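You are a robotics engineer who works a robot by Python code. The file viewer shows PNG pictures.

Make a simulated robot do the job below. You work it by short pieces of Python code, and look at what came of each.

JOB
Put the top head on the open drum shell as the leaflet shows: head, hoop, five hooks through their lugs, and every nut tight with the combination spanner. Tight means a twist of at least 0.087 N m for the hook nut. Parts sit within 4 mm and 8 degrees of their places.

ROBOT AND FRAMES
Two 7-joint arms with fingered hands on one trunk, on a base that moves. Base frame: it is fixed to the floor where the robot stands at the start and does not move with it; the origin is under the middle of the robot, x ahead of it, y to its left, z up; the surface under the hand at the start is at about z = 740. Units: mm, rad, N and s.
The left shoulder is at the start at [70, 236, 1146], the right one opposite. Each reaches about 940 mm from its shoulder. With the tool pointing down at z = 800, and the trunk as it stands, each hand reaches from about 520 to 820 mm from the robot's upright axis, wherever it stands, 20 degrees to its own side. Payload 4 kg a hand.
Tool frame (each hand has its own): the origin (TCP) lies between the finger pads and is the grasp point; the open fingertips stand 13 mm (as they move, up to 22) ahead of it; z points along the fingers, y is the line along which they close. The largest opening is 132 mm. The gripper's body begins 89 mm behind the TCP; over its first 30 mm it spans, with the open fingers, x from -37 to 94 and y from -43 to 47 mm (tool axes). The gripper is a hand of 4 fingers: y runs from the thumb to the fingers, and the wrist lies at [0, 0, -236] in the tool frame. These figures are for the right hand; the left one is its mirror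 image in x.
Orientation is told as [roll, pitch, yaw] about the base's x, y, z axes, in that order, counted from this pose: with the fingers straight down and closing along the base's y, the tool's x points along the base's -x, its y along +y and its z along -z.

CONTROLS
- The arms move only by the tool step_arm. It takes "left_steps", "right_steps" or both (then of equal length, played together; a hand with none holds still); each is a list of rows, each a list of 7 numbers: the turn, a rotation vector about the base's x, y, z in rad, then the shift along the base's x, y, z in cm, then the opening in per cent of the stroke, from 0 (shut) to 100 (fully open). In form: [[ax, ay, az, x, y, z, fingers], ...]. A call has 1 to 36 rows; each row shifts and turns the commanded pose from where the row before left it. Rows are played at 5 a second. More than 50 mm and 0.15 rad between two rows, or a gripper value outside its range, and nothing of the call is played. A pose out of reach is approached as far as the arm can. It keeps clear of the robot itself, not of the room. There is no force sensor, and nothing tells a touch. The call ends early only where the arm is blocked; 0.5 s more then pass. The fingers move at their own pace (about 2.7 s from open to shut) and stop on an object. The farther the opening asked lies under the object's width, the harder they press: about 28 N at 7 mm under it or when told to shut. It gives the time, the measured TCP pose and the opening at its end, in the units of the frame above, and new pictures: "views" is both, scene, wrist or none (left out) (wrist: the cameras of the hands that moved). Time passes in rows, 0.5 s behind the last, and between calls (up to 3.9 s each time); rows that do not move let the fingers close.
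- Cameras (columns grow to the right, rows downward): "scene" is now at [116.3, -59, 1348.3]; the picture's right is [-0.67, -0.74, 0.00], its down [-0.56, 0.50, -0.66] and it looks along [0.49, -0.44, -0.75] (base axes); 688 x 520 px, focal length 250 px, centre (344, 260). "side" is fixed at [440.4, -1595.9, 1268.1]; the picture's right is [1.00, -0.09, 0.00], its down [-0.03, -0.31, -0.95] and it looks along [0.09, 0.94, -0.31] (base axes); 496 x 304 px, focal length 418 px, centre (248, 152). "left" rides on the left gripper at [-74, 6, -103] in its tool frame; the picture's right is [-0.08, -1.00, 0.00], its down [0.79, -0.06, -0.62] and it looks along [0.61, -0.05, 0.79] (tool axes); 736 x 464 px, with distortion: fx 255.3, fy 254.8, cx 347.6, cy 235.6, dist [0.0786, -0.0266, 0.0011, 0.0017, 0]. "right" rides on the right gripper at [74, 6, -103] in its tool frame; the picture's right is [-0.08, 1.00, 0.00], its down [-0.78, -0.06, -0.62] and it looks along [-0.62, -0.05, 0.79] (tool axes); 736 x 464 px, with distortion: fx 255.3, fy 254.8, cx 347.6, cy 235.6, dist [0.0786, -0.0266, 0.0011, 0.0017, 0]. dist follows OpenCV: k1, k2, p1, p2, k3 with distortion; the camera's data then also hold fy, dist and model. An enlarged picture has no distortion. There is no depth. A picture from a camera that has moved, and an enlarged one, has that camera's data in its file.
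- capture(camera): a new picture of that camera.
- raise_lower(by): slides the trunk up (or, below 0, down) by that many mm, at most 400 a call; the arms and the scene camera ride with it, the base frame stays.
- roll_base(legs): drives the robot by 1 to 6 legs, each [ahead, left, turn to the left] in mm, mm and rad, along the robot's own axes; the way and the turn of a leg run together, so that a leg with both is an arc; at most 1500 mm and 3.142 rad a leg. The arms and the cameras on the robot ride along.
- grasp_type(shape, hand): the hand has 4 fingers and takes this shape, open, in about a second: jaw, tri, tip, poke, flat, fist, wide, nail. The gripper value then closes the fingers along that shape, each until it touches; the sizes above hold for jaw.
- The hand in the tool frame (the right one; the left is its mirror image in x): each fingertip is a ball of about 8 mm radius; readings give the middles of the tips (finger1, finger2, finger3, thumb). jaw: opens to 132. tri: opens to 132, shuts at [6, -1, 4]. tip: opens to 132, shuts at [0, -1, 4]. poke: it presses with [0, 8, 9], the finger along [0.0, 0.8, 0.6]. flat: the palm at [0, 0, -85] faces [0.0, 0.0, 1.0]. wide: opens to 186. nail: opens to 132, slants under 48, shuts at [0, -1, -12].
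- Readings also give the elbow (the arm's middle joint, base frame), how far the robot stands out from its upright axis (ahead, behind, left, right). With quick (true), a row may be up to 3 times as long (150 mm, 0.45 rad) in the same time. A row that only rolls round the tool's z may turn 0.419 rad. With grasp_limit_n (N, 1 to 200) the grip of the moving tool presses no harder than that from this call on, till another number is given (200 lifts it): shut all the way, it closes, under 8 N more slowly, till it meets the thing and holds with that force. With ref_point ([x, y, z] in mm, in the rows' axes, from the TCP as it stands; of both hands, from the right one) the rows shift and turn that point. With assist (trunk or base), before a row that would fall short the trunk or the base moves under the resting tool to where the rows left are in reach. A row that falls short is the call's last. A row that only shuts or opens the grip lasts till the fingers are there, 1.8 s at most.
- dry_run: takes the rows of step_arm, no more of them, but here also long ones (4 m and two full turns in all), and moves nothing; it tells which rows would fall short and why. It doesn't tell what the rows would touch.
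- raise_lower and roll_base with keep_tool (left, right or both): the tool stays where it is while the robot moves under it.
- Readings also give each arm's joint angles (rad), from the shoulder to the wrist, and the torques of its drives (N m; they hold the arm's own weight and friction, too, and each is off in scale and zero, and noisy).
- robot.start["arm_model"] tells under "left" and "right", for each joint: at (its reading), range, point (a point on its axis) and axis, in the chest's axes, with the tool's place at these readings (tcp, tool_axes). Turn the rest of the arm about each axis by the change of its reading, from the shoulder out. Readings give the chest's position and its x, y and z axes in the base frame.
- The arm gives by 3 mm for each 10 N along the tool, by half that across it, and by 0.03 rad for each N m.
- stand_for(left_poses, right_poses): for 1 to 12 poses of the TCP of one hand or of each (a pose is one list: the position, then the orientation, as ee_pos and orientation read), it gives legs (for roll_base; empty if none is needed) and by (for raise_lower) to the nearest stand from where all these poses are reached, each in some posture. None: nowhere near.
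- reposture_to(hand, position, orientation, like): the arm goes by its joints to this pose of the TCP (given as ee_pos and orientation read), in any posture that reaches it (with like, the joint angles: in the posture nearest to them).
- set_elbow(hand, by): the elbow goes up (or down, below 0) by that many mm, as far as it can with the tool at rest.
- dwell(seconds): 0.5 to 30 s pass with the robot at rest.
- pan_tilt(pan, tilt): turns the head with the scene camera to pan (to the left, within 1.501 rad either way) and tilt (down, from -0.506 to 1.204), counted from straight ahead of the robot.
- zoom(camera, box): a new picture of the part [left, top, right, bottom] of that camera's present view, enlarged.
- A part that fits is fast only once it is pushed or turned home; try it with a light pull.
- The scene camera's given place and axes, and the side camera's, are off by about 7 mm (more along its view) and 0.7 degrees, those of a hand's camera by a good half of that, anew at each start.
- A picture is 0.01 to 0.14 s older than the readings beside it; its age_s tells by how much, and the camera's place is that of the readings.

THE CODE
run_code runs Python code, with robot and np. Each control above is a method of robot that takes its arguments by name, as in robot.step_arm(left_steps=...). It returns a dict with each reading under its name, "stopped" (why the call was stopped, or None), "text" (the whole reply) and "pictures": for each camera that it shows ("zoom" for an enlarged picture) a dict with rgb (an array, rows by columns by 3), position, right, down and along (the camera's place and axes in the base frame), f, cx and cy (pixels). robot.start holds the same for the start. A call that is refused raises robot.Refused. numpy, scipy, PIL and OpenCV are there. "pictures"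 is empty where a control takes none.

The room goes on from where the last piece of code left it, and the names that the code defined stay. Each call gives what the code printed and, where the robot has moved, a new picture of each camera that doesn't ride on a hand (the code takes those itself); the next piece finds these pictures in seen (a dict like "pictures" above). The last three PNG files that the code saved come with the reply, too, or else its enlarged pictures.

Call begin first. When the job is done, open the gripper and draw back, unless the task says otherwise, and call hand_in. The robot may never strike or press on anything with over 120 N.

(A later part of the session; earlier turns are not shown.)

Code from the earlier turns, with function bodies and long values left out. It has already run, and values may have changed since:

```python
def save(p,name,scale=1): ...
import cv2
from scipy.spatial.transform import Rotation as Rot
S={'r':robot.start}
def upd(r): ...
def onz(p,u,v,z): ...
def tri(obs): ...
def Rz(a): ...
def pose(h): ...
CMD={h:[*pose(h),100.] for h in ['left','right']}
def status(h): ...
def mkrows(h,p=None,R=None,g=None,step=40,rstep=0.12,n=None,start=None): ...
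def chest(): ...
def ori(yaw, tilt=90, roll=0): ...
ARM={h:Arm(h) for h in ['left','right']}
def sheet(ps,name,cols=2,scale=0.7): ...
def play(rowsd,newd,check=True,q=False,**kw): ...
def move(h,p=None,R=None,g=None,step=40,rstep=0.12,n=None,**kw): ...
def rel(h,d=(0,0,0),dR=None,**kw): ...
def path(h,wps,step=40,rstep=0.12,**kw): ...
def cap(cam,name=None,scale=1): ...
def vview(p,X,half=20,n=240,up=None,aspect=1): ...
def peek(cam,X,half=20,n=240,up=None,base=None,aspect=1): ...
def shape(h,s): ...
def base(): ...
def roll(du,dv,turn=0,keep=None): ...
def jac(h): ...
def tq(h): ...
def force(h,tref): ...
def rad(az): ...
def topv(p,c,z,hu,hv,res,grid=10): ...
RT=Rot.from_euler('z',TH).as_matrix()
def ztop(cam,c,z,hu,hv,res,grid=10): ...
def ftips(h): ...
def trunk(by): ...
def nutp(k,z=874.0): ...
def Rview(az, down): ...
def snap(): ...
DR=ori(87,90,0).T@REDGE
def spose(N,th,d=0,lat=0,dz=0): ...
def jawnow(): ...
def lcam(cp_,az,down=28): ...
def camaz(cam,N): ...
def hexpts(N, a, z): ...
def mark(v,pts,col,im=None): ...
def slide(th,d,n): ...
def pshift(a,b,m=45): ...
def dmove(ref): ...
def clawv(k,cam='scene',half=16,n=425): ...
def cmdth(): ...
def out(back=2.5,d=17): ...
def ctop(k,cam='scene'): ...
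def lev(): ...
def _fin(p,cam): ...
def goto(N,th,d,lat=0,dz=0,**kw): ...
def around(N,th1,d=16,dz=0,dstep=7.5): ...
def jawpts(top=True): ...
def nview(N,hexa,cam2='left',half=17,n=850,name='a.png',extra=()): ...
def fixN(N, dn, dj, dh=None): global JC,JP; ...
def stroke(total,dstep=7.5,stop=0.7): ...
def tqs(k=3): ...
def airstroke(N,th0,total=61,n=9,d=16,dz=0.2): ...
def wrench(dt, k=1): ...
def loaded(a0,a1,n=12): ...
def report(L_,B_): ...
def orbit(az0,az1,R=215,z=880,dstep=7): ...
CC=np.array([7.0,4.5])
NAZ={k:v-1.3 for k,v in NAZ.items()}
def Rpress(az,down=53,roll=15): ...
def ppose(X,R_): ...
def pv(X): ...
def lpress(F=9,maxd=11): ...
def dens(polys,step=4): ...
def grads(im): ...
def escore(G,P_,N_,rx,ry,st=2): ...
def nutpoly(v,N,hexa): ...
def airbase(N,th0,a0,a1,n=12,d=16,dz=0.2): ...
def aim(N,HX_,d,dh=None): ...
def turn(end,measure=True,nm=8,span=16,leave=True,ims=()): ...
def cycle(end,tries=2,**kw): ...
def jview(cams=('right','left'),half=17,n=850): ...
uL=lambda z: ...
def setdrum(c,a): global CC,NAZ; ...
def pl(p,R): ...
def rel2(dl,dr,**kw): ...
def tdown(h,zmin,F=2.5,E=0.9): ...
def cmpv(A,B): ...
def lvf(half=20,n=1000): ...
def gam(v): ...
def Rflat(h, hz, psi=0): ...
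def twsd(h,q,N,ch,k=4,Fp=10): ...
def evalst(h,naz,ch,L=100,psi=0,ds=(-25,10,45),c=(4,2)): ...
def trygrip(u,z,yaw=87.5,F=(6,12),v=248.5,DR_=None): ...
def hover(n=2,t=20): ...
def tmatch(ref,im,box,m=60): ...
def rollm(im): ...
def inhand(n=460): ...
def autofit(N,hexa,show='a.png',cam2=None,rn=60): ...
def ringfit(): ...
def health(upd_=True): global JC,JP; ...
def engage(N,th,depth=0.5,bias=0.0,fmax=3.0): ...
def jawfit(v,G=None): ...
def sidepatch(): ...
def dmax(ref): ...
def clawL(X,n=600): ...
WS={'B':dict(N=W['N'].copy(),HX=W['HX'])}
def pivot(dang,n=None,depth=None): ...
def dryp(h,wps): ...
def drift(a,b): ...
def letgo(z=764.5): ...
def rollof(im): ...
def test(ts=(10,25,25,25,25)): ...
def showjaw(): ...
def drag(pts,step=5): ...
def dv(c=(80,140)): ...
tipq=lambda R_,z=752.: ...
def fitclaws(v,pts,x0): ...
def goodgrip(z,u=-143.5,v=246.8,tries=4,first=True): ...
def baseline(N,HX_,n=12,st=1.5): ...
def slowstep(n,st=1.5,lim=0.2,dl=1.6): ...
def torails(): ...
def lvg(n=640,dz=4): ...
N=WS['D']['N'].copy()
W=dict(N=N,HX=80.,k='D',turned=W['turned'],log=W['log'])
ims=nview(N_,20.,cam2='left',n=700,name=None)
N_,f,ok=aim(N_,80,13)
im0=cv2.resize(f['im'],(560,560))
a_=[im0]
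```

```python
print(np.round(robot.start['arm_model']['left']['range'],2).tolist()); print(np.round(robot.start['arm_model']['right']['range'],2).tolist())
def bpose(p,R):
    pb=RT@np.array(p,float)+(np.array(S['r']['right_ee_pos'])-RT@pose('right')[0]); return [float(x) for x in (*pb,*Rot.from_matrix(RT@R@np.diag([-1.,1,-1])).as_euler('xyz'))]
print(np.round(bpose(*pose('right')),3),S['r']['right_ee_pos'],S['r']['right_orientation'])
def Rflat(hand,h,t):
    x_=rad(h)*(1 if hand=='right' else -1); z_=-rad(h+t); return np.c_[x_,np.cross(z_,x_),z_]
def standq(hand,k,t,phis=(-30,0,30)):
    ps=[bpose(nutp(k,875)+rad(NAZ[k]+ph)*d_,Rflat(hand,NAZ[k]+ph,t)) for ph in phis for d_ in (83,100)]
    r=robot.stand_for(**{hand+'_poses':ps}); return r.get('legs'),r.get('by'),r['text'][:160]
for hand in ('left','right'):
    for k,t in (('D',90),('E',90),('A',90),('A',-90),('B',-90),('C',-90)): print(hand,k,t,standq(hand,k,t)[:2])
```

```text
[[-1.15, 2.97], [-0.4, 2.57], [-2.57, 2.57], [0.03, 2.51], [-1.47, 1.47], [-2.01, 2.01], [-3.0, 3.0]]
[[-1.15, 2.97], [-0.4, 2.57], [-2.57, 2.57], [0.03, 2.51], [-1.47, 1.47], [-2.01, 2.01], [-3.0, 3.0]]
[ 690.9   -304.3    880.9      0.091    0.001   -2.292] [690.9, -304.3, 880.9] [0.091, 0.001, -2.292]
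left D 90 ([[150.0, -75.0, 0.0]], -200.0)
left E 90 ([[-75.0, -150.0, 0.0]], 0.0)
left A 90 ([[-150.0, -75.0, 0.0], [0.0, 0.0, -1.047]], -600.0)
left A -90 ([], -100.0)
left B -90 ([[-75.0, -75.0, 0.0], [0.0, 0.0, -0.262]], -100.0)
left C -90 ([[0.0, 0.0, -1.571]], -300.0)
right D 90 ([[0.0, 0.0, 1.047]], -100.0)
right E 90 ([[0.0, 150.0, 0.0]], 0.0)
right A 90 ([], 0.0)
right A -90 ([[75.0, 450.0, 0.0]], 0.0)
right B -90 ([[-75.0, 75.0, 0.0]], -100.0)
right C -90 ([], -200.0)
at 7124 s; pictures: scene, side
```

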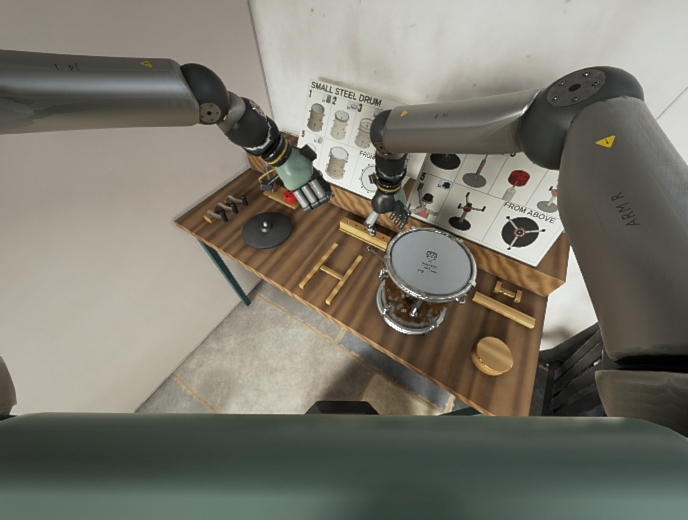

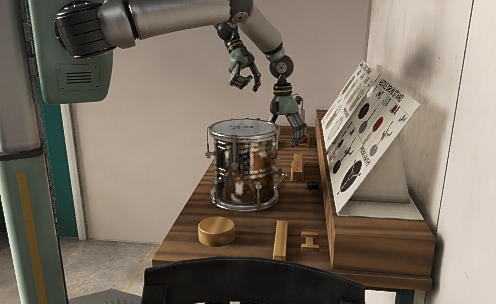

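```python
RNG=np.array(robot.start['arm_model']['left']['range'],float)
import time
def ikf(hand,p,R,stand,q0):
    cp=np.array([stand[0]+5*np.cos(np.radians(stand[2])),stand[1]+5*np.sin(np.radians(stand[2])),stand[3]]); cR=Rz(stand[2]); pc=cR.T@(p-cp); Rc=cR.T@R; q=np.array(q0,float); mid=RNG.mean(1); hw=(RNG[:,1]-RNG[:,0])/2
    for it in range(60):
        p_,R_,P_,A_=ARM[hand].fk(q); e_=np.r_[(pc-p_)/300,Rot.from_matrix(Rc@R_.T).as_rotvec()]; J_=np.vstack([np.cross(A_,p_-P_).T/300,A_.T])
        Jp=J_.T@np.linalg.inv(J_@J_.T+1e-3*np.eye(6)); g_=-((q-mid)/hw)**5/hw*0.6
        dq=Jp@e_+(np.eye(7)-Jp@J_)@g_; dq*=min(1,0.35/max(abs(dq).max(),1e-9)); q=np.clip(q+dq,RNG[:,0],RNG[:,1])
        if np.linalg.norm(e_)<3e-3 and abs(dq).max()<0.01: break
    return q,np.linalg.norm(e_),cp+cR@P_[3],cp+cR@P_[4]
def evalst(hand,k,t,stand,phis=(0,-30,30),naz=None,cc=None):
    naz=NAZ[k] if naz is None else naz; cc=CC if cc is None else cc; n_=np.r_[cc,875]+rad(naz)*106.3; best=(-9,None)
    for q0 in ([1.3,0.9,-1.8,1.5,-0.2,0.5,0],[1.0,0.6,-1.0,1.5,0,0,2.],[1.0,0.6,-1.0,1.5,0,0,-2.]):
        m=9; qs=[]; qq=q0
        for ph in phis:
            q,e_,el,wr=ikf(hand,n_+rad(naz+ph)*85,Rflat(hand,naz+ph,t),stand,qq)
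            if ph==phis[0]: qq=q
            if e_>0.02: m=-1;break
            m=min(m,np.minimum(q-RNG[:,0],RNG[:,1]-q)[[0,1,2,4,5,6]].min(),q[3]-0.5,2.45-q[3]); qs.append(q.round(2))
        if m>best[0]: best=(round(m,2),qs)
    return best
t0_=time.time()
for hand,k,t,stands in [('left','D',90,[(-513,140,0,1150),(-513,0,0,1100),(-550,140,-20,1100),(-513,60,-10,1050)]),('left','E',90,[(-720,0,0,1150),(-750,-100,0,1200),(-680,-100,10,1200)]),('left','A',-90,[(-720,0,0,1150),(-650,-100,0,1150)]),('left','B',-90,[(-720,-250,0,1150),(-750,-150,-15,1150)]),('left','C',-90,[(-550,-200,-40,1100),(-600,-250,-20,1100)]),
   ('right','D',90,[(-513,450,0,1150),(-513,550,0,1100),(-513,400,25,1100),(-513,300,45,1100)]),('right','E',90,[(-720,350,0,1150),(-680,250,15,1200)]),('right','A',90,[(-700,100,0,1150),(-600,0,20,1200)]),('right','B',-90,[(-720,100,0,1150)]),('right','C',-90,[(-513,-50,10,1100),(-550,-80,32,1100)])]:
    for st in stands:
        m,qs=evalst(hand,k,t,st); print(hand,k,st,m,[q.tolist() for q in qs[1:]] if m>0 else '')
print(time.time()-t0_)
```

```text
left D (-513, 140, 0, 1150) -1 
left D (-513, 0, 0, 1100) 0.16 [[1.09, 0.98, -1.55, 1.59, 0.16, 0.68, -1.92], [0.42, 0.96, -1.3, 2.29, 0.99, -0.5, -2.71]]
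left D (-550, 140, -20, 1100) -1 
left D (-513, 60, -10, 1050) -1 
left E (-720, 0, 0, 1150) -1 
left E (-750, -100, 0, 1200) -1 
left E (-680, -100, 10, 1200) -1 
left A (-720, 0, 0, 1150) 0.39 [[1.11, 0.73, -1.57, 1.46, -0.33, 1.11, 0.83], [0.55, 0.68, -1.4, 2.06, 0.44, -0.24, 0.62]]
left A (-650, -100, 0, 1150) 0.16 [[1.01, 1.02, -1.48, 1.67, -0.52, 1.17, 0.63], [0.37, 1.03, -1.39, 2.29, 0.52, -0.07, 0.58]]
left B (-720, -250, 0, 1150) 0.19 [[0.42, 0.86, -1.05, 1.95, 0.32, -0.12, 0.79], [0.36, -0.21, -0.77, 1.34, 1.21, -0.16, -0.13]]
left B (-750, -150, -15, 1150) 0.12 [[0.16, 0.77, -0.76, 2.0, 0.38, -0.25, 0.61], [0.43, -0.28, -0.56, 1.2, 1.29, -0.05, -0.14]]
left C (-550, -200, -40, 1100) 0.0 
left C (-600, -250, -20, 1100) -1 
right D (-513, 450, 0, 1150) -1 
right D (-513, 550, 0, 1100) 0.16 [[0.46, -0.25, 0.04, 1.47, 1.27, 0.13, -0.42], [-0.39, 0.59, -0.05, 2.26, 0.49, -0.43, 0.37]]
right D (-513, 400, 25, 1100) -0.05 
right D (-513, 300, 45, 1100) -1 
right E (-720, 350, 0, 1150) 0.4 [[0.16, 0.55, -0.88, 1.99, 0.9, -0.43, 0.23], [0.59, 1.28, -1.25, 1.8, 0.3, 0.62, 1.11]]
right E (-680, 250, 15, 1200) 0.31 [[-0.22, 0.27, -0.63, 2.02, 0.96, -0.14, -0.04], [0.02, 1.36, -1.06, 1.99, 0.65, 0.44, 0.95]]
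right A (-700, 100, 0, 1150) 0.13 [[0.69, 1.21, -1.42, 2.0, 0.19, 0.53, 0.95], [1.35, 0.67, -2.06, 1.03, 0.11, 1.88, 1.02]]
right A (-600, 0, 20, 1200) 0.21 [[0.2, 1.3, -1.53, 2.24, 0.69, 0.35, 0.58], [1.06, 1.17, -1.73, 1.64, -0.78, 1.34, 0.16]]
right B (-720, 100, 0, 1150) -1 
right C (-513, -50, 10, 1100) 0.29 [[0.8, 1.15, -1.57, 2.16, 0.73, -0.32, -2.24], [1.19, 0.82, -1.61, 1.28, 0.12, 1.03, -1.87]]
right C (-550, -80, 32, 1100) 0.21 [[0.13, 1.48, -1.11, 2.24, 1.06, -0.32, -2.23], [0.62, 1.25, -0.98, 1.45, 0.02, 1.0, -1.97]]
3.9772698879241943
at 7124 s; pictures: none, as the robot has not moved
```

```python
import datetime, inspect
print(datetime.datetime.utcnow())
print(status())
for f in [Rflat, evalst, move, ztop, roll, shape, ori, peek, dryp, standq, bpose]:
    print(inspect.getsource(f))
```

```text
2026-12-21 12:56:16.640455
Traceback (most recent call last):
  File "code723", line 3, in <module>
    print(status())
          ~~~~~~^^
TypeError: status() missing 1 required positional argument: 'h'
at 7124 s; pictures: none, as the robot has not moved
```

```python
for h in ['left','right']: status(h)
print(base(), chest()[0])
sc=cap('scene'); sd=cap('side')
t1=ztop('right',(50,150),742,70,90,0.25)
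sheet([sc,sd],'a.png',2,1.5); save(t1,'b.png'); save(cap('right'),'c.png')
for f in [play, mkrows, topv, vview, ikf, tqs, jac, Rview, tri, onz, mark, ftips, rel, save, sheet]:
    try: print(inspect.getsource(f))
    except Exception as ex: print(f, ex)
```

```text
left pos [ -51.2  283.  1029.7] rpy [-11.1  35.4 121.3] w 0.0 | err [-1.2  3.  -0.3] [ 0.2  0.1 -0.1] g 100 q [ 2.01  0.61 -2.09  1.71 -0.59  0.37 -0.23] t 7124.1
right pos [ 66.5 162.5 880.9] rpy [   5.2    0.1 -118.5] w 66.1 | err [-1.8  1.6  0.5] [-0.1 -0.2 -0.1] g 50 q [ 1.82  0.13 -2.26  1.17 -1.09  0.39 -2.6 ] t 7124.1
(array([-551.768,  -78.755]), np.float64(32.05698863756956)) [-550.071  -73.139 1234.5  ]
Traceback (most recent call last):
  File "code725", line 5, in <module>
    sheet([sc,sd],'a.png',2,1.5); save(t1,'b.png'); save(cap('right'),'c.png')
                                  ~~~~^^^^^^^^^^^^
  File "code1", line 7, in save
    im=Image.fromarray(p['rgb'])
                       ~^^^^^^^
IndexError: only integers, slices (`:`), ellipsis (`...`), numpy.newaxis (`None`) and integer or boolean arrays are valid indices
at 7124 s; pictures: none, as the robot has not moved
```

```python
sheet([t1],'b.png',1,1); sheet([cap('right')],'c.png',1,1.5); sheet([sc,sd],'a.png',2,1.4)
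```

```text
at 7124 s; pictures: b.png, c.png, a.png
```

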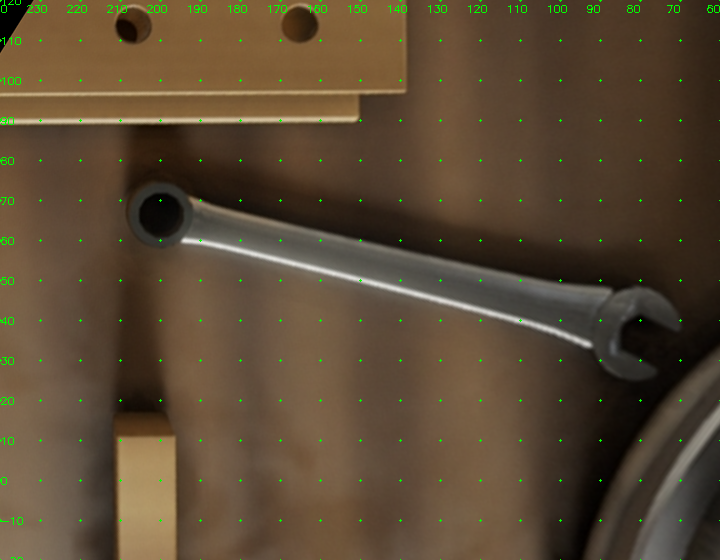

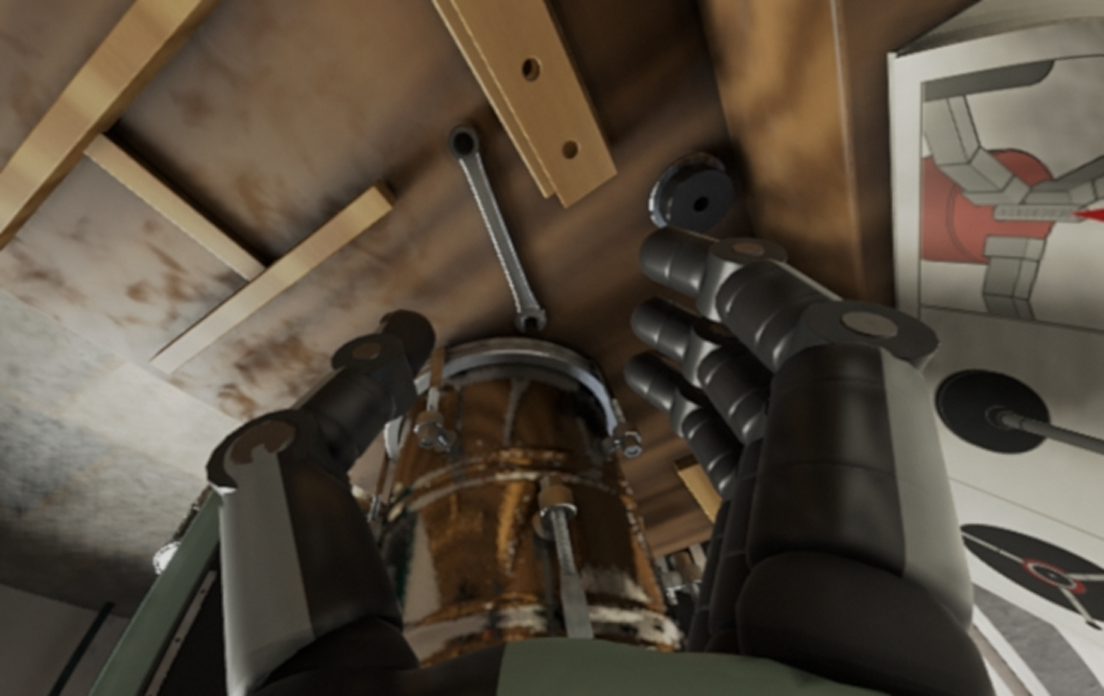

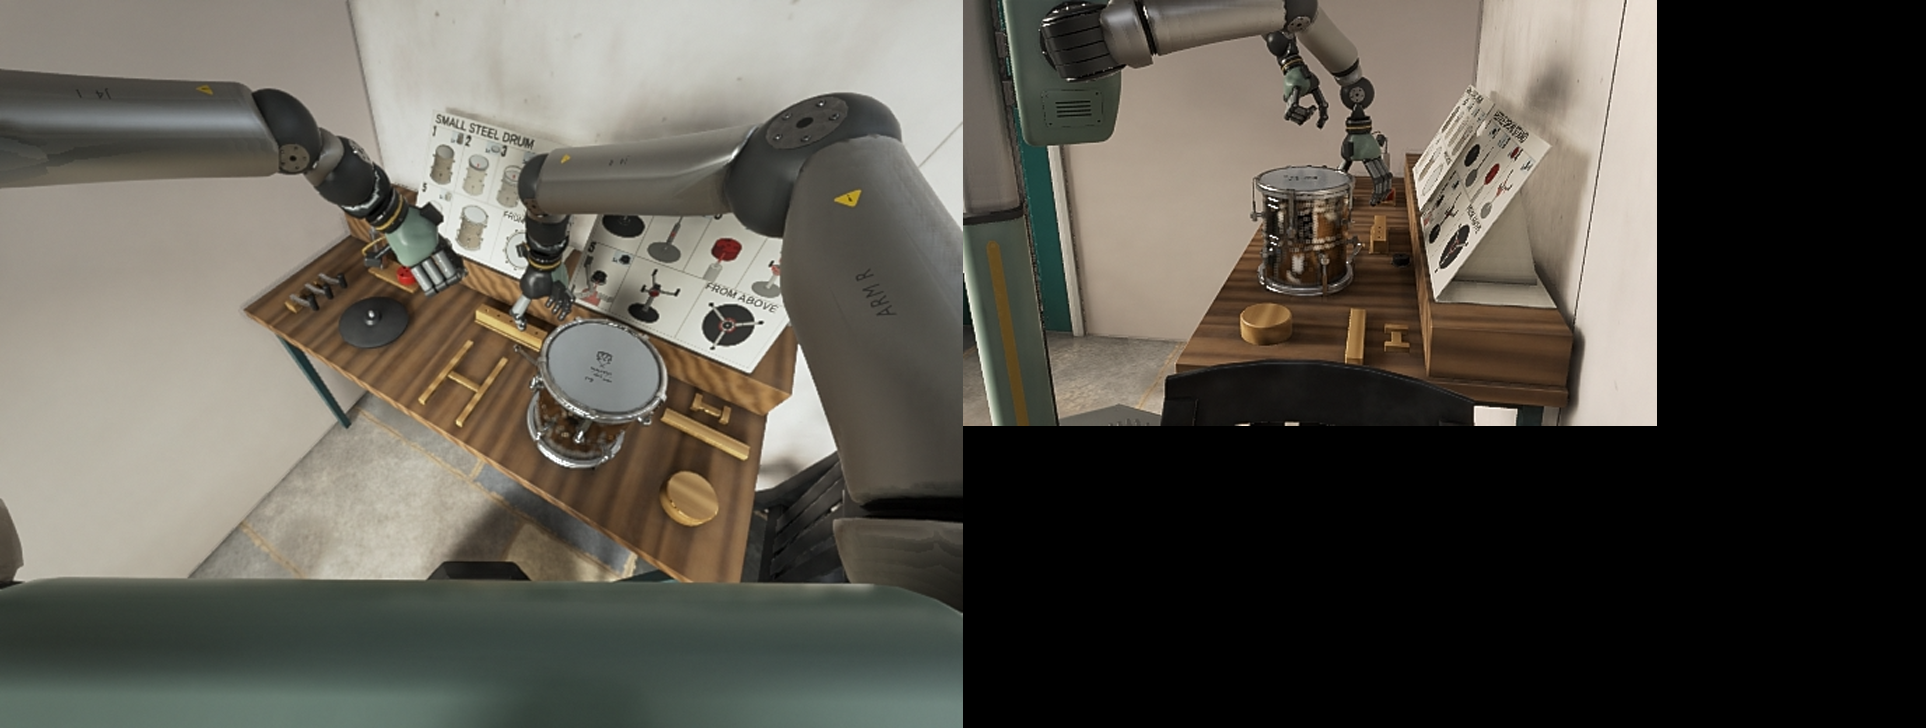

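```python
import time
t0_=time.time()
def ev2(hand,k,t,stand,phis=(0,-30,30),a=86,flipc=False):
    n_=np.r_[CC,875]+rad(NAZ[k])*106.3; best=(-9,None)
    for q7 in (0,2.,-2.):
        m=9; qs=[]; qq=[1.2,0.7,-1.4,1.5,-0.1,0.2,q7]
        for ph in phis:
            R_=Rflat(hand,NAZ[k]+ph,t)
            if flipc: R_=R_@Rz(180)
            q,e_,el,wr=ikf(hand,n_+rad(NAZ[k]+ph)*a,R_,stand,qq)
            if ph==phis[0]: qq=q
            if e_>0.02: m=-1; qs.append(('fail',ph,q.round(1))); break
            m=min(m,np.minimum(q-RNG[:,0],RNG[:,1]-q)[[0,1,2,4,5,6]].min(),q[3]-0.5,2.45-q[3]); qs.append(q.round(2))
        if m>best[0]: best=(round(m,2),qs)
    return best
for st in [(-513,0,0,1100),(-600,-50,0,1100),(-720,-150,0,1100),(-650,-150,20,1100),(-552,-79,32,1100)]:
    print(st,'D',ev2('left','D',90,st)); print('   E',ev2('left','E',90,st)); print('   E flip',ev2('left','E',90,st,flipc=True))
print(time.time()-t0_)
path('right',[([70,170,960],None,None,None),([90,120,1040],ori(200,90,0),None,None)],q=True); status('right')
```

```text
(-513, 0, 0, 1100) D (np.float64(0.16), [array([ 0.77,  1.17, -1.38,  2.03,  0.39,  0.02, -2.07]), array([ 0.99,  0.98, -1.38,  1.59,  0.03,  0.69, -1.99]), array([ 0.42,  0.96, -1.3 ,  2.29,  0.99, -0.5 , -2.7 ])])
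   E (-1, [('fail', 0, array([ 0.5,  0.2, -1.9,  2.5, -0.6, -2. , -0.8]))])
   E flip (-1, [array([-0.62, -0.04, -0.97,  2.4 ,  1.13,  0.35, -0.62]), ('fail', -30, array([-0.5,  0.6, -0.8,  2.5,  0.9, -0.1, -0.2]))])
(-600, -50, 0, 1100) D (np.float64(0.4), [array([ 1.06,  1.09, -1.6 ,  1.71,  0.4 ,  0.19, -1.87]), array([ 1.17,  0.81, -1.59,  1.14,  0.22,  0.95, -1.78]), array([ 0.83,  1.06, -1.55,  2.05,  0.82, -0.51, -2.26])])
   E (-1, [('fail', 0, array([ 1. ,  0.7, -1.7,  2.4, -0.6, -2. , -0.7]))])
   E flip (-1, [array([-0.39, -0.04, -0.72,  2.36,  1.1 ,  0.03, -0.58]), array([-0.39,  0.62, -0.49,  2.44,  0.72, -0.36,  0.09]), ('fail', 30, array([-0.3, -0.4, -0.7,  2. ,  1.4,  0.6, -0.6]))])
(-720, -150, 0, 1100) D (-1, [array([ 1.18,  0.86, -1.67,  1.02,  0.45,  0.57, -1.59]), ('fail', -30, array([ 1.2,  0.5, -1.5,  0.4,  0. ,  1.4, -1.9]))])
   E (-1, [array([ 1.4 ,  0.9 , -1.95,  2.17, -0.77, -1.97, -0.4 ]), ('fail', -30, array([ 2. ,  0.4, -2.6,  2.1, -1.4, -1.9,  1.1]))])
   E flip (np.float64(0.04), [array([-0.07,  0.15, -0.4 ,  2.15,  1.01, -0.35, -0.32]), array([-0.17,  0.72, -0.18,  2.12,  0.3 , -0.39,  0.57]), array([ 0.1 , -0.36, -0.38,  1.84,  1.33,  0.2 , -0.55])])
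(-650, -150, 20, 1100) D (-1, [array([ 1.25,  0.48, -1.75,  0.95,  0.39,  0.6 , -1.63]), ('fail', -30, array([ 1.3,  0.2, -1.6,  0.4,  0. ,  1.4, -1.9]))])
   E (-1, [array([ 1.46,  0.5 , -2.03,  2.12, -0.71, -1.94, -0.44]), ('fail', -30, array([ 2. , -0.1, -2.6,  2.1, -1.3, -1.8,  1.1]))])
   E flip (-1, [array([ 0.01,  0.12, -0.76,  2.1 ,  1.01, -0.34, -0.33]), array([ 0.14,  0.63, -0.6 ,  2.08,  0.24, -0.4 ,  0.52]), ('fail', 30, array([-0. , -0.4, -0.7,  1.8,  1.3,  0.2, -0.5]))])
(-552, -79, 32, 1100) D (np.float64(-0.35), [array([ 1.08,  0.4 , -1.45,  1.34,  0.  ,  0.4 , -2.02]), array([ 1.24, -0.21, -1.66,  0.15,  0.01,  1.44, -1.89]), array([ 0.88,  0.5 , -1.44,  1.78,  0.36, -0.34, -2.24])])
   E (-1, [('fail', 0, array([ 1.3,  0.2, -2. ,  2.2, -0.6, -2. , -0.6]))])
   E flip (-1, [array([-0.18,  0.02, -1.06,  2.19,  1.01, -0.16, -0.51]), array([ 0.11,  0.52, -0.9 ,  2.24,  0.38, -0.44,  0.26]), ('fail', 30, array([-0.4, -0.4, -1.1,  1.8,  1.2,  0.5, -0.6]))])
1.6759700775146484
right pos [  87.3  120.4 1040.6] rpy [  -0.1    0.3 -160.2] w 66.1 | err [-2.7  0.4  0.6] [ 0.2 -0.2 -0.2] g 50 q [ 2.06  0.27 -2.18  1.19 -1.32  0.6  -2.08] t 7126.7
at 7127 s; pictures: scene, side
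```

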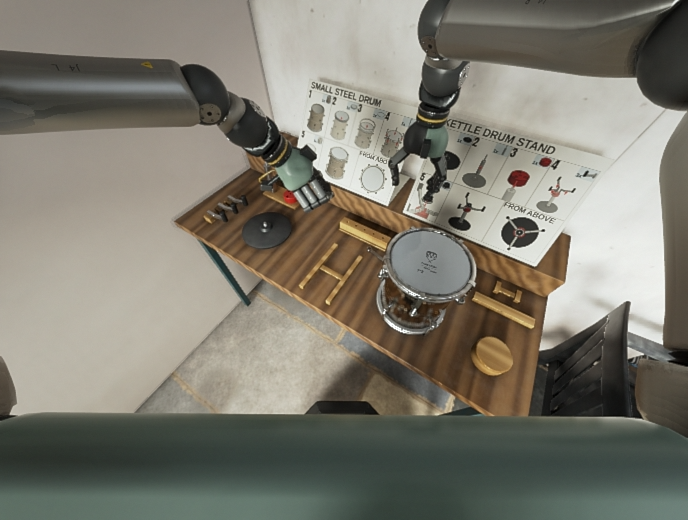

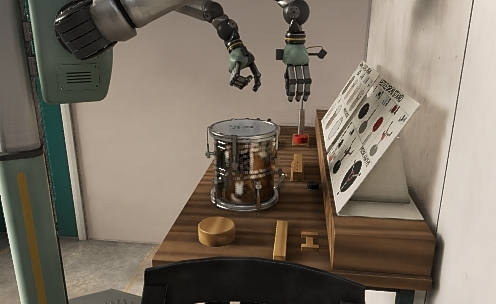

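```python
import itertools
t0_=time.time()
def grid(hand,k,t,flipc,us,vs,hs,zs,phis=(0,-33,33)):
    o=[]
    for st in itertools.product(us,vs,hs,zs):
        sh=np.array(st[:2])+Rz(st[2])[:2,:2]@np.array([70,236 if hand=='left' else -236]); wr=nutp(k)[:2]+rad(NAZ[k])[:2]*86+rad(NAZ[k]+t)[:2]*236
        if not 300<np.linalg.norm(sh-wr)<680: continue
        m=ev2(hand,k,t,st,phis,flipc=flipc)[0]
        if m>0.05: o.append((float(m),st))
    return sorted(o,reverse=True)[:5]
print('L E',grid('left','E',90,False,(-600,-720,-840),(-450,-300,-150,0),(-30,0,30),(1100,)),time.time()-t0_)
print('L E flip',grid('left','E',90,True,(-720,-840),(-300,-150,0),(-30,0,30),(1100,)),time.time()-t0_)
print('R E',grid('right','E',90,False,(-620,-720),(200,350,450),(-30,0),(1100,1150)),time.time()-t0_)
print('R D',grid('right','D',90,False,(-513,-560),(350,450,550),(-40,-20,0,20),(1100,)),time.time()-t0_)
```

```text
L E [(0.37, (-720, -450, 30, 1100)), (0.36, (-840, -450, 0, 1100)), (0.33, (-840, -300, 30, 1100)), (0.15, (-840, -450, -30, 1100)), (0.09, (-840, -300, 0, 1100))] 3.416687488555908
L E flip [(0.27, (-840, -300, 30, 1100)), (0.26, (-840, -300, 0, 1100)), (0.24, (-720, -300, 0, 1100)), (0.18, (-840, -150, -30, 1100)), (0.09, (-720, -300, 30, 1100))] 4.982485055923462
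R E [(0.73, (-720, 450, -30, 1100)), (0.61, (-720, 450, -30, 1150)), (0.58, (-720, 350, -30, 1100)), (0.55, (-720, 350, -30, 1150)), (0.52, (-620, 450, -30, 1150))] 6.0504796504974365
R D [(0.17, (-560, 550, 20, 1100)), (0.13, (-513, 550, 0, 1100)), (0.13, (-560, 550, 0, 1100)), (0.08, (-560, 450, 20, 1100))] 8.426517963409424
at 7127 s; pictures: none, as the robot has not moved
```

```python
path('right',[([40,-20,1080],ori(150,90,0),None,None),([-40,-180,1080],ori(90,90,0),None,None)],q=True)
move('left',[0,230,1000],ori(80,90,0),q=True)
shape('left','nail'); move('left',[40,200,960],g=16,q=True); rel('left',n=6,q=True)
move('left',[52,165,880])
print(ftips('left').round(1))
t1=ztop('left',(40,150),742,90,100,0.25); sheet([t1],'b.png',1,1); sheet([cap('left')],'c.png',1,1.5)
```

```text
Traceback (most recent call last):
  File "code730", line 3, in <module>
    shape('left','nail'); move('left',[40,200,960],g=16,q=True); rel('left',n=6,q=True)
                          ~~~~^^^^^^^^^^^^^^^^^^^^^^^^^^^^^^^^^
  File "code15", line 26, in move
    return play({h:rows},{h:new},**kw)
  File "code15", line 13, in play
    raise Trouble('dry: '+d['text'][:500])
Trouble: dry: left hand would fall short: row 2 (row 2: the arm would meet the robot's body; short by 5.0 mm and 0.0 rad; another posture of the arm reaches the last pose; with assist the robot looks for a place from which the rows are in reach)
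left fingertips at the last pose, as now bent (base frame): [[592.0, -200.0, 970.0], [606.0, -231.0, 955.0], [573.0, -242.0, 970.0], [740.0, -287.0, 955.0]]
at 7135 s; pictures: scene, side
```

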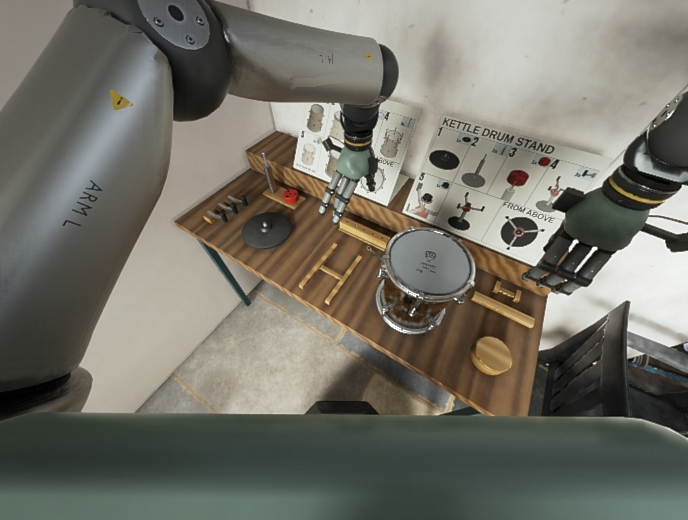

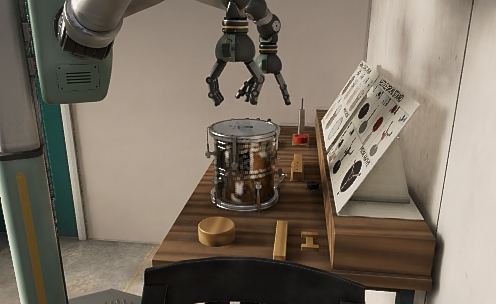

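```python
rel('left',[0,20,40],q=True)
roll(-40,125,-22)
trunk(1160-chest()[0][2])
print(dryp('left',[([40,200,980],ori(80,90,0)),([52,160,880],ori(80,90,0)),([52,150,736],ori(80,90,0))]))
```

```text
base (array([-592.917,   48.592]), np.float64(9.940817745519782))
left pos [  42.7  146.1 1039.5] rpy [-0.1 -0.2 57.8] w 131.8 | err [0. 0. 0.] [0. 0. 0.] g 100 q [ 2.08 -0.19 -2.35  0.95 -1.1   0.9  -1.14] t 7139.3
right pos [-159.4 -239.6 1078.9] rpy [ 0.1  0.1 67.8] w 66.1 | err [0. 0. 0.] [0. 0. 0.] g 50 q [ 2.83  1.09 -2.51  2.27 -1.47  0.52 -0.06] t 7139.3
left pos [ 42.6 145.7 966.7] rpy [-0.2 -0.3 57.8] w 131.8 | err [0. 0. 0.] [0. 0. 0.] g 100 q [ 2.08 -0.2  -2.35  0.95 -1.11  0.9  -1.14] t 7140.7
right pos [-160.3 -240.9 1004.3] rpy [ 0.   0.  67.8] w 66.1 | err [0. 0. 0.] [0. 0. 0.] g 50 q [ 2.83  1.1  -2.51  2.27 -1.47  0.52 -0.06] t 7140.7
chest [-589.921   45.786 1159.8  ]
every row is in reach
at 7141 s; pictures: scene, side
```

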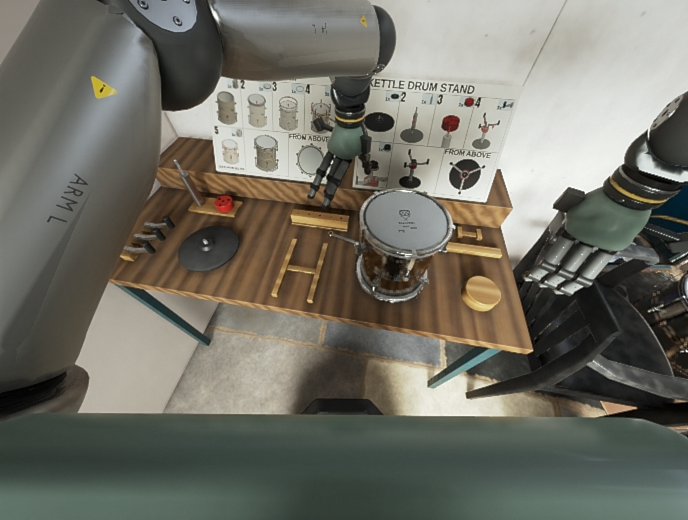

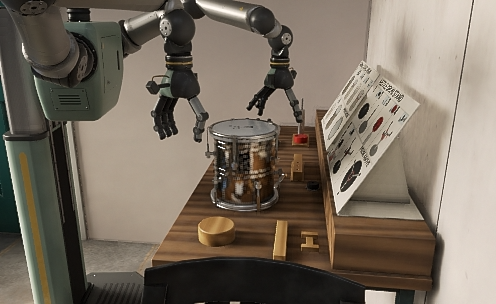

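```python
move('left',[48,175,960],ori(80,90,0),g=16,q=True); rel('left',n=2,q=True)
move('left',[52,170,840])
print(ftips('left').round(1)); print(np.array(S['r']['left_fingertips']))
t1=ztop('left',(30,150),742,100,100,0.25); sheet([t1],'b.png',1,1); sheet([cap('left')],'c.png',1,1.5)
```

```text
left pos [ 54.  170.8 838.2] rpy [-0.1 -0.1 79.8] w 20.5 | err [ 2.   0.8 -1.8] [ 0.  -0.1 -0.2] g 16 q [ 1.81 -0.15 -2.28  0.86 -1.12  0.65 -0.85] t 7145.8
[[-40.5 210.9 848.2]
 [ 35.9 174.8 849. ]
 [-50.8 166.4 849.8]
 [ 73.7 167.3 849.8]]
[[-22.8 100.1 -10.1]
 [ -0.7  18.5 -10.8]
 [ 22.8 102.4 -11.7]
 [  0.  -20.  -11.6]]
at 7146 s; pictures: scene, side, b.png, c.png
```

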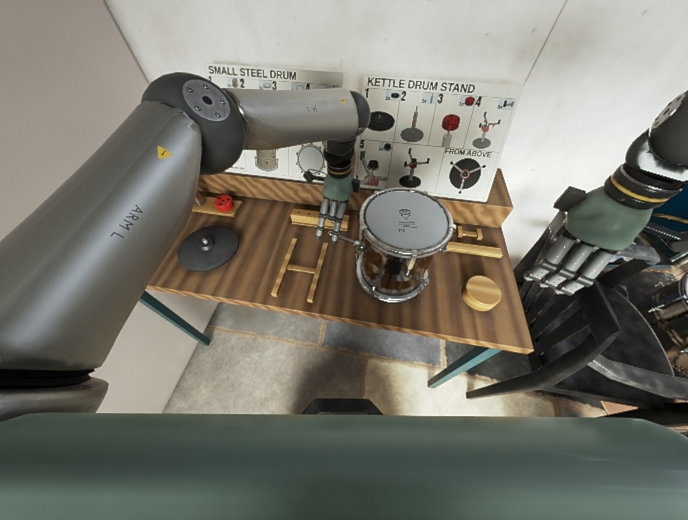

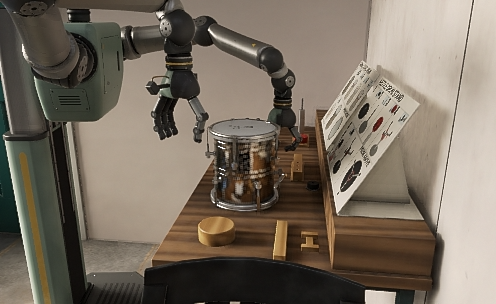

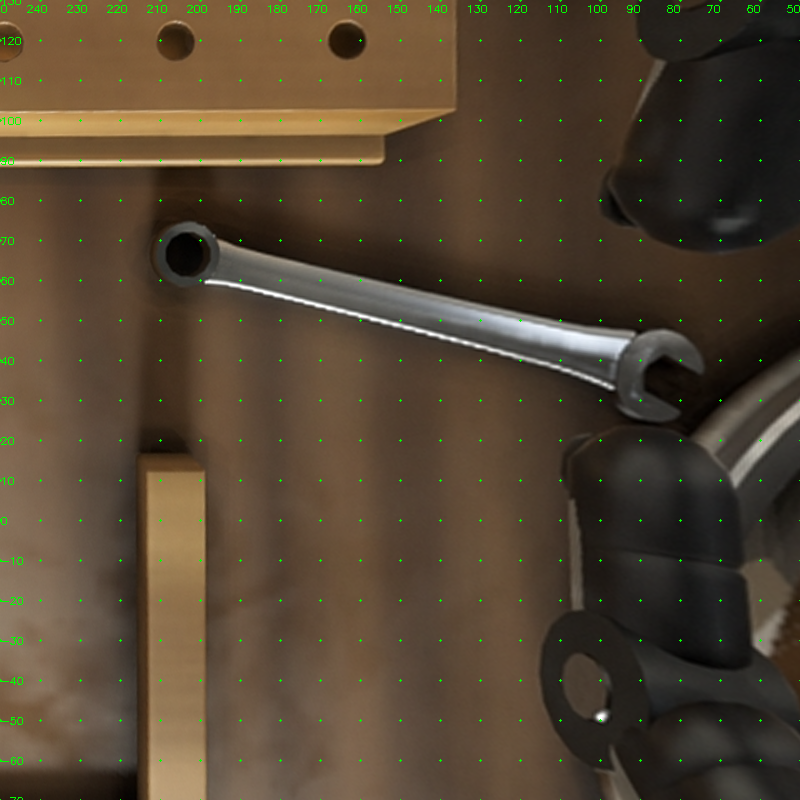

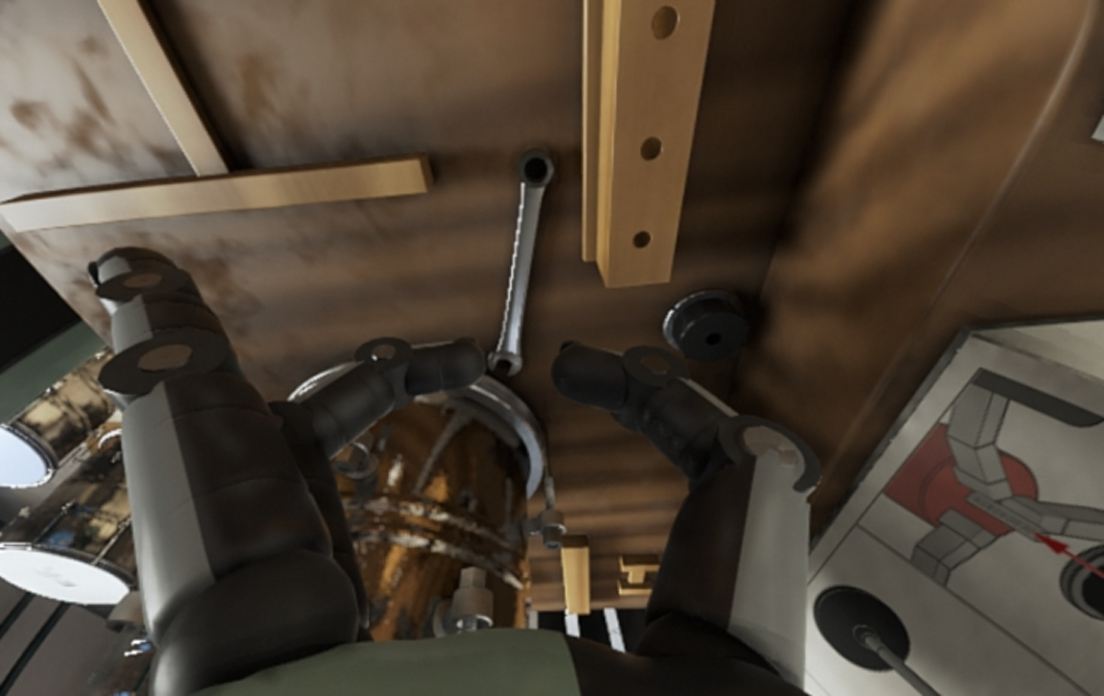

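```python
def goex(h,p,R=None,g=None,n=None,it=2):
    move(h,p,R,g,n=n,q=True)
    for i in range(it):
        e_=np.array(p)-pose(h)[0]
        if np.linalg.norm(e_)<0.5: break
        rel(h,e_,n=1,q=True)
    return pose(h)[0].round(1)
ref=sidepatch()
print(goex('left',[54,160,785],g=14)); t1_=tq('left'); OFFL=CMD['left'][0]-pose('left')[0]
move('left',np.array([53,152,775])+OFFL,n=3,q=True); print(force('left',t1_).round(1),dmax(ref))
move('left',np.array([52,146.5,768])+OFFL,n=3,q=True); print(force('left',t1_).round(1),dmax(ref)); status('left')
t1=ztop('left',(30,150),742,100,100,0.25); sheet([t1],'b.png',1,1); sheet([cap('left')],'c.png',1,1.5)
X_=nutp('D',870); sheet([peek('side',X_,60,600),peek('scene',X_,60,600)],'a.png',2,1)
```

```text
[ 52.2 159.6 785.8]
[-0.3  0.5  0.9] (np.float64(0.0), '(0.0,0.0|1.00) (0.0,0.0|1.00) (0.0,0.0|1.00)')
[0.1 0.7 2. ] (np.float64(0.0), '(0.0,0.0|1.00) (0.0,0.0|1.00) (0.0,0.0|1.00)')
left pos [ 51.6 146.9 766.6] rpy [ 0.1 -0.1 79.8] w 17.5 | err [-0.  -0.1 -2.5] [ 0.1  0.  -0.2] g 14 q [ 1.63 -0.23 -2.29  0.69 -1.1   0.58 -0.88] t 7150.2
at 7150 s; pictures: scene, side, b.png, c.png, a.png
```

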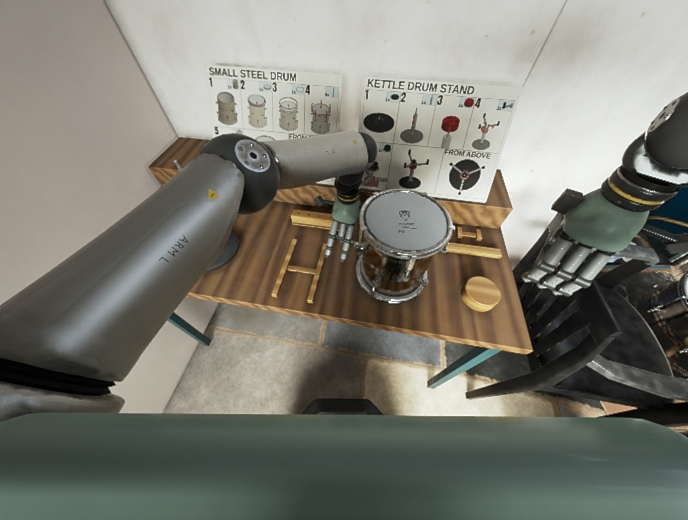

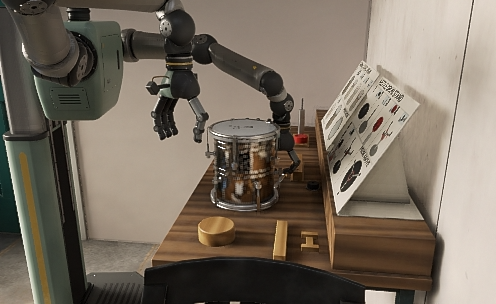

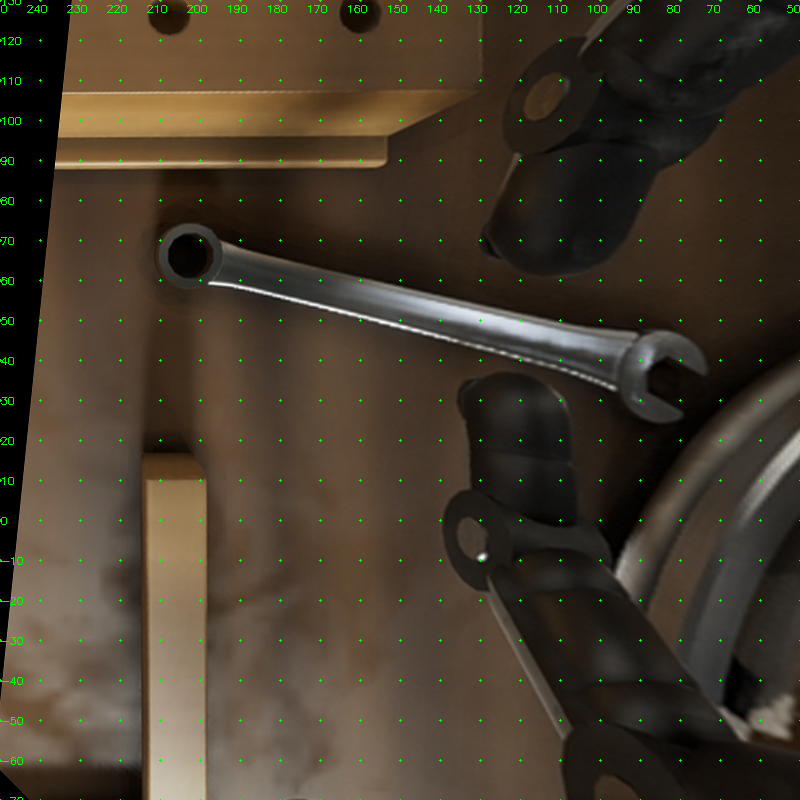

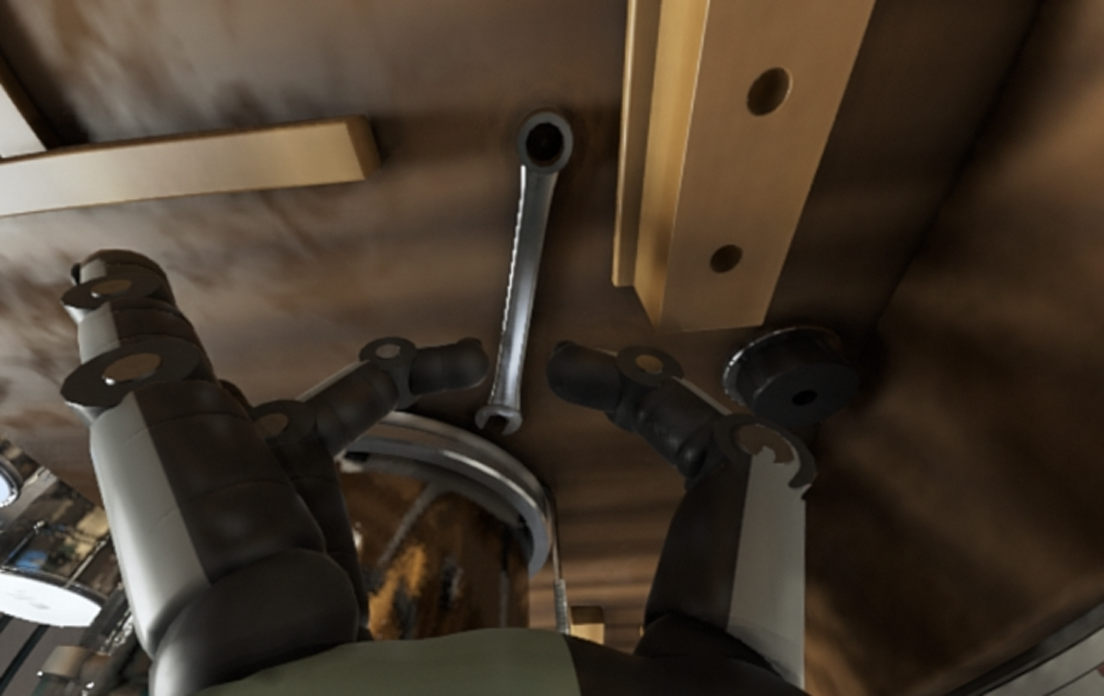

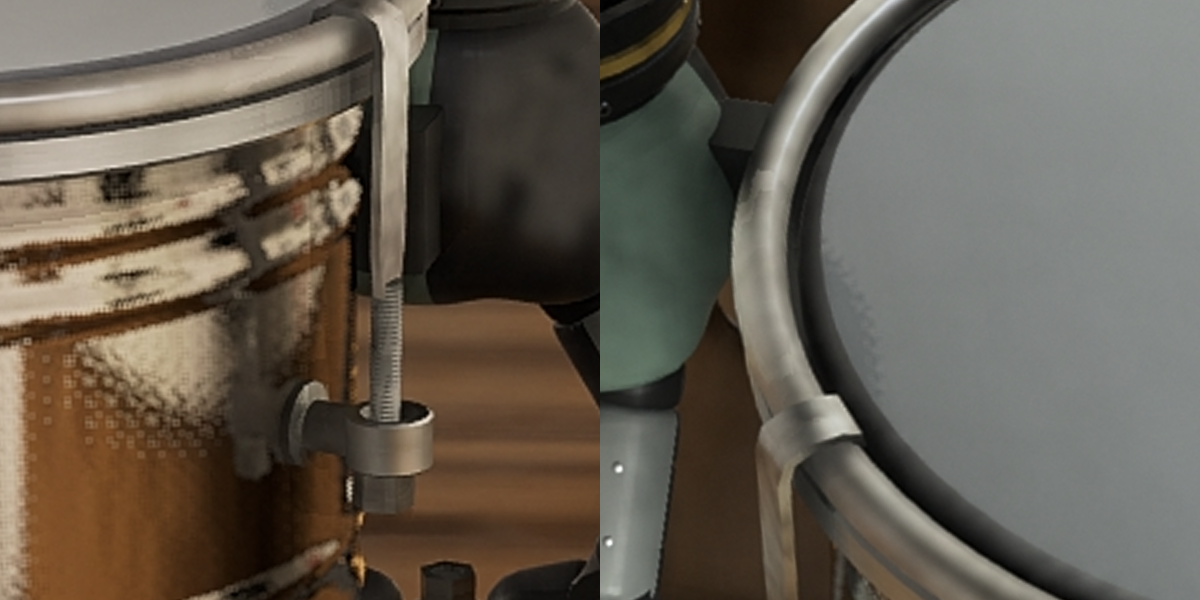

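```python
t1_=tq('left')
for z_ in (755,746,740):
    move('left',np.array([51.6,146.5,z_])+OFFL,n=2,q=True); print(pose('left')[0].round(1),force('left',t1_).round(1),dmax(ref)[0])
t1_=tq('left')
for i in range(6):
    rel('left',[0,0,-1.0],n=1,q=True); f_=force('left',t1_); print(pose('left')[0].round(1),f_.round(1))
    if f_[2]>2.5 and pose('left')[0][2]<738: break
a_=cap('left'); sheet([a_],'c.png',1,1.5); print(ftips('left').round(1))
```

```text
[ 51.  146.2 755.7] [-0.5 -0.3 -0.7] 0.0
[ 51.  147.6 745.7] [-0.9 -0.3 -0.7] 0.0
[ 52.2 147.4 739.2] [ 0.2 -0.9 -0.6] 0.0
[ 52.1 148.2 739.6] [-0.5  0.5  0.3]
[ 51.5 147.  737.3] [-0.5  0.7  0.2]
[ 51.7 146.7 736.9] [-0.2  0.6  2.4]
[ 52.1 147.8 737. ] [-0.5  0.7  3.2]
[[-45.3 188.3 748.8]
 [ 35.6 151.1 748.3]
 [-50.8 143.3 747.1]
 [ 70.8 145.1 749.5]]
at 7155 s; pictures: scene, side, c.png
```

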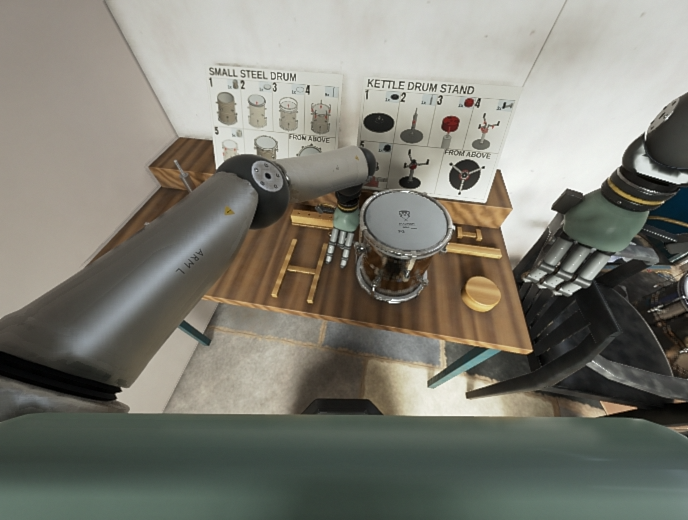

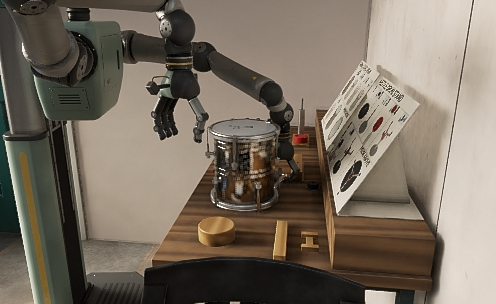

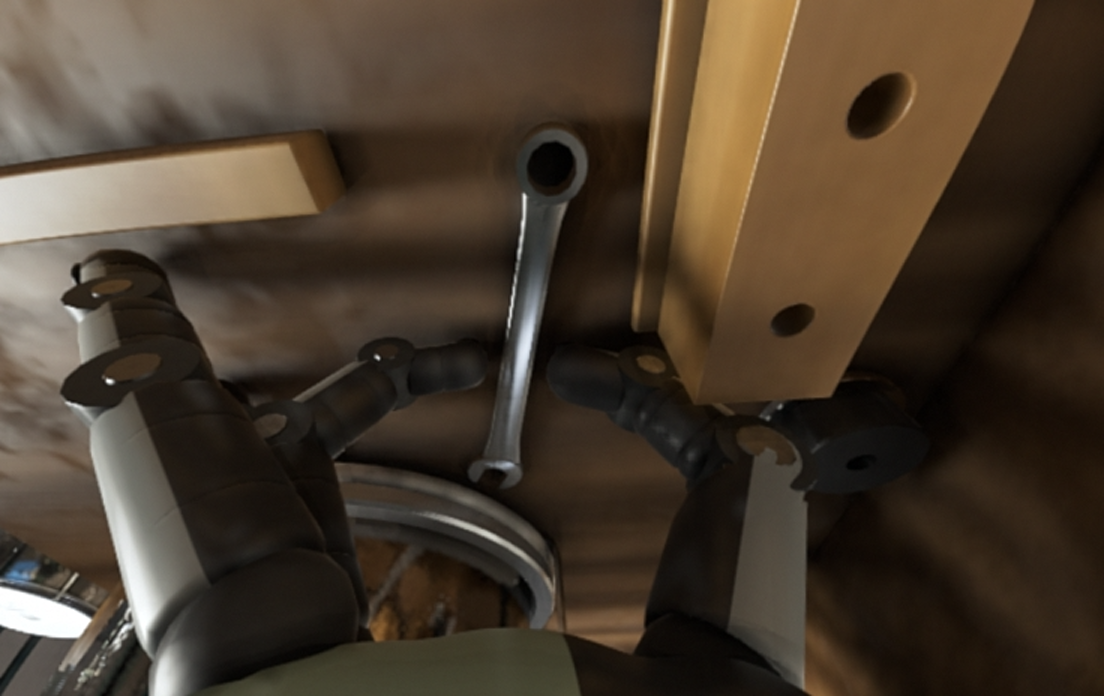

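```python
rel('left',[0,0,-1.0],n=1,q=True); print(force('left',t1_).round(1))
rel('left',g=0,n=1,grasp_limit_n=5,q=True); rel('left',n=5); a_=cap('left')
rel('left',[0,0,16],n=3); b_=cap('left')
sheet([a_,b_],'c.png',2,1.3)
```

```text
[-0.6  1.2  5.3]
left pos [ 49.5 146.8 736.9] rpy [ 0.9  0.  79.8] w 5.7 | err [-1.8 -0.2  0.8] [ 0.2  0.9 -0.2] g 0 q [ 1.56 -0.28 -2.36  0.59 -1.06  0.63 -0.89] t 7157.4
left pos [ 51.6 147.  750.3] rpy [ 0.1 -0.1 79.7] w 5.2 | err [ 0.4  0.  -1.8] [ 0.1  0.  -0.3] g 0 q [ 1.59 -0.25 -2.31  0.65 -1.08  0.58 -0.88] t 7158.4
at 7158 s; pictures: scene, side, c.png
```

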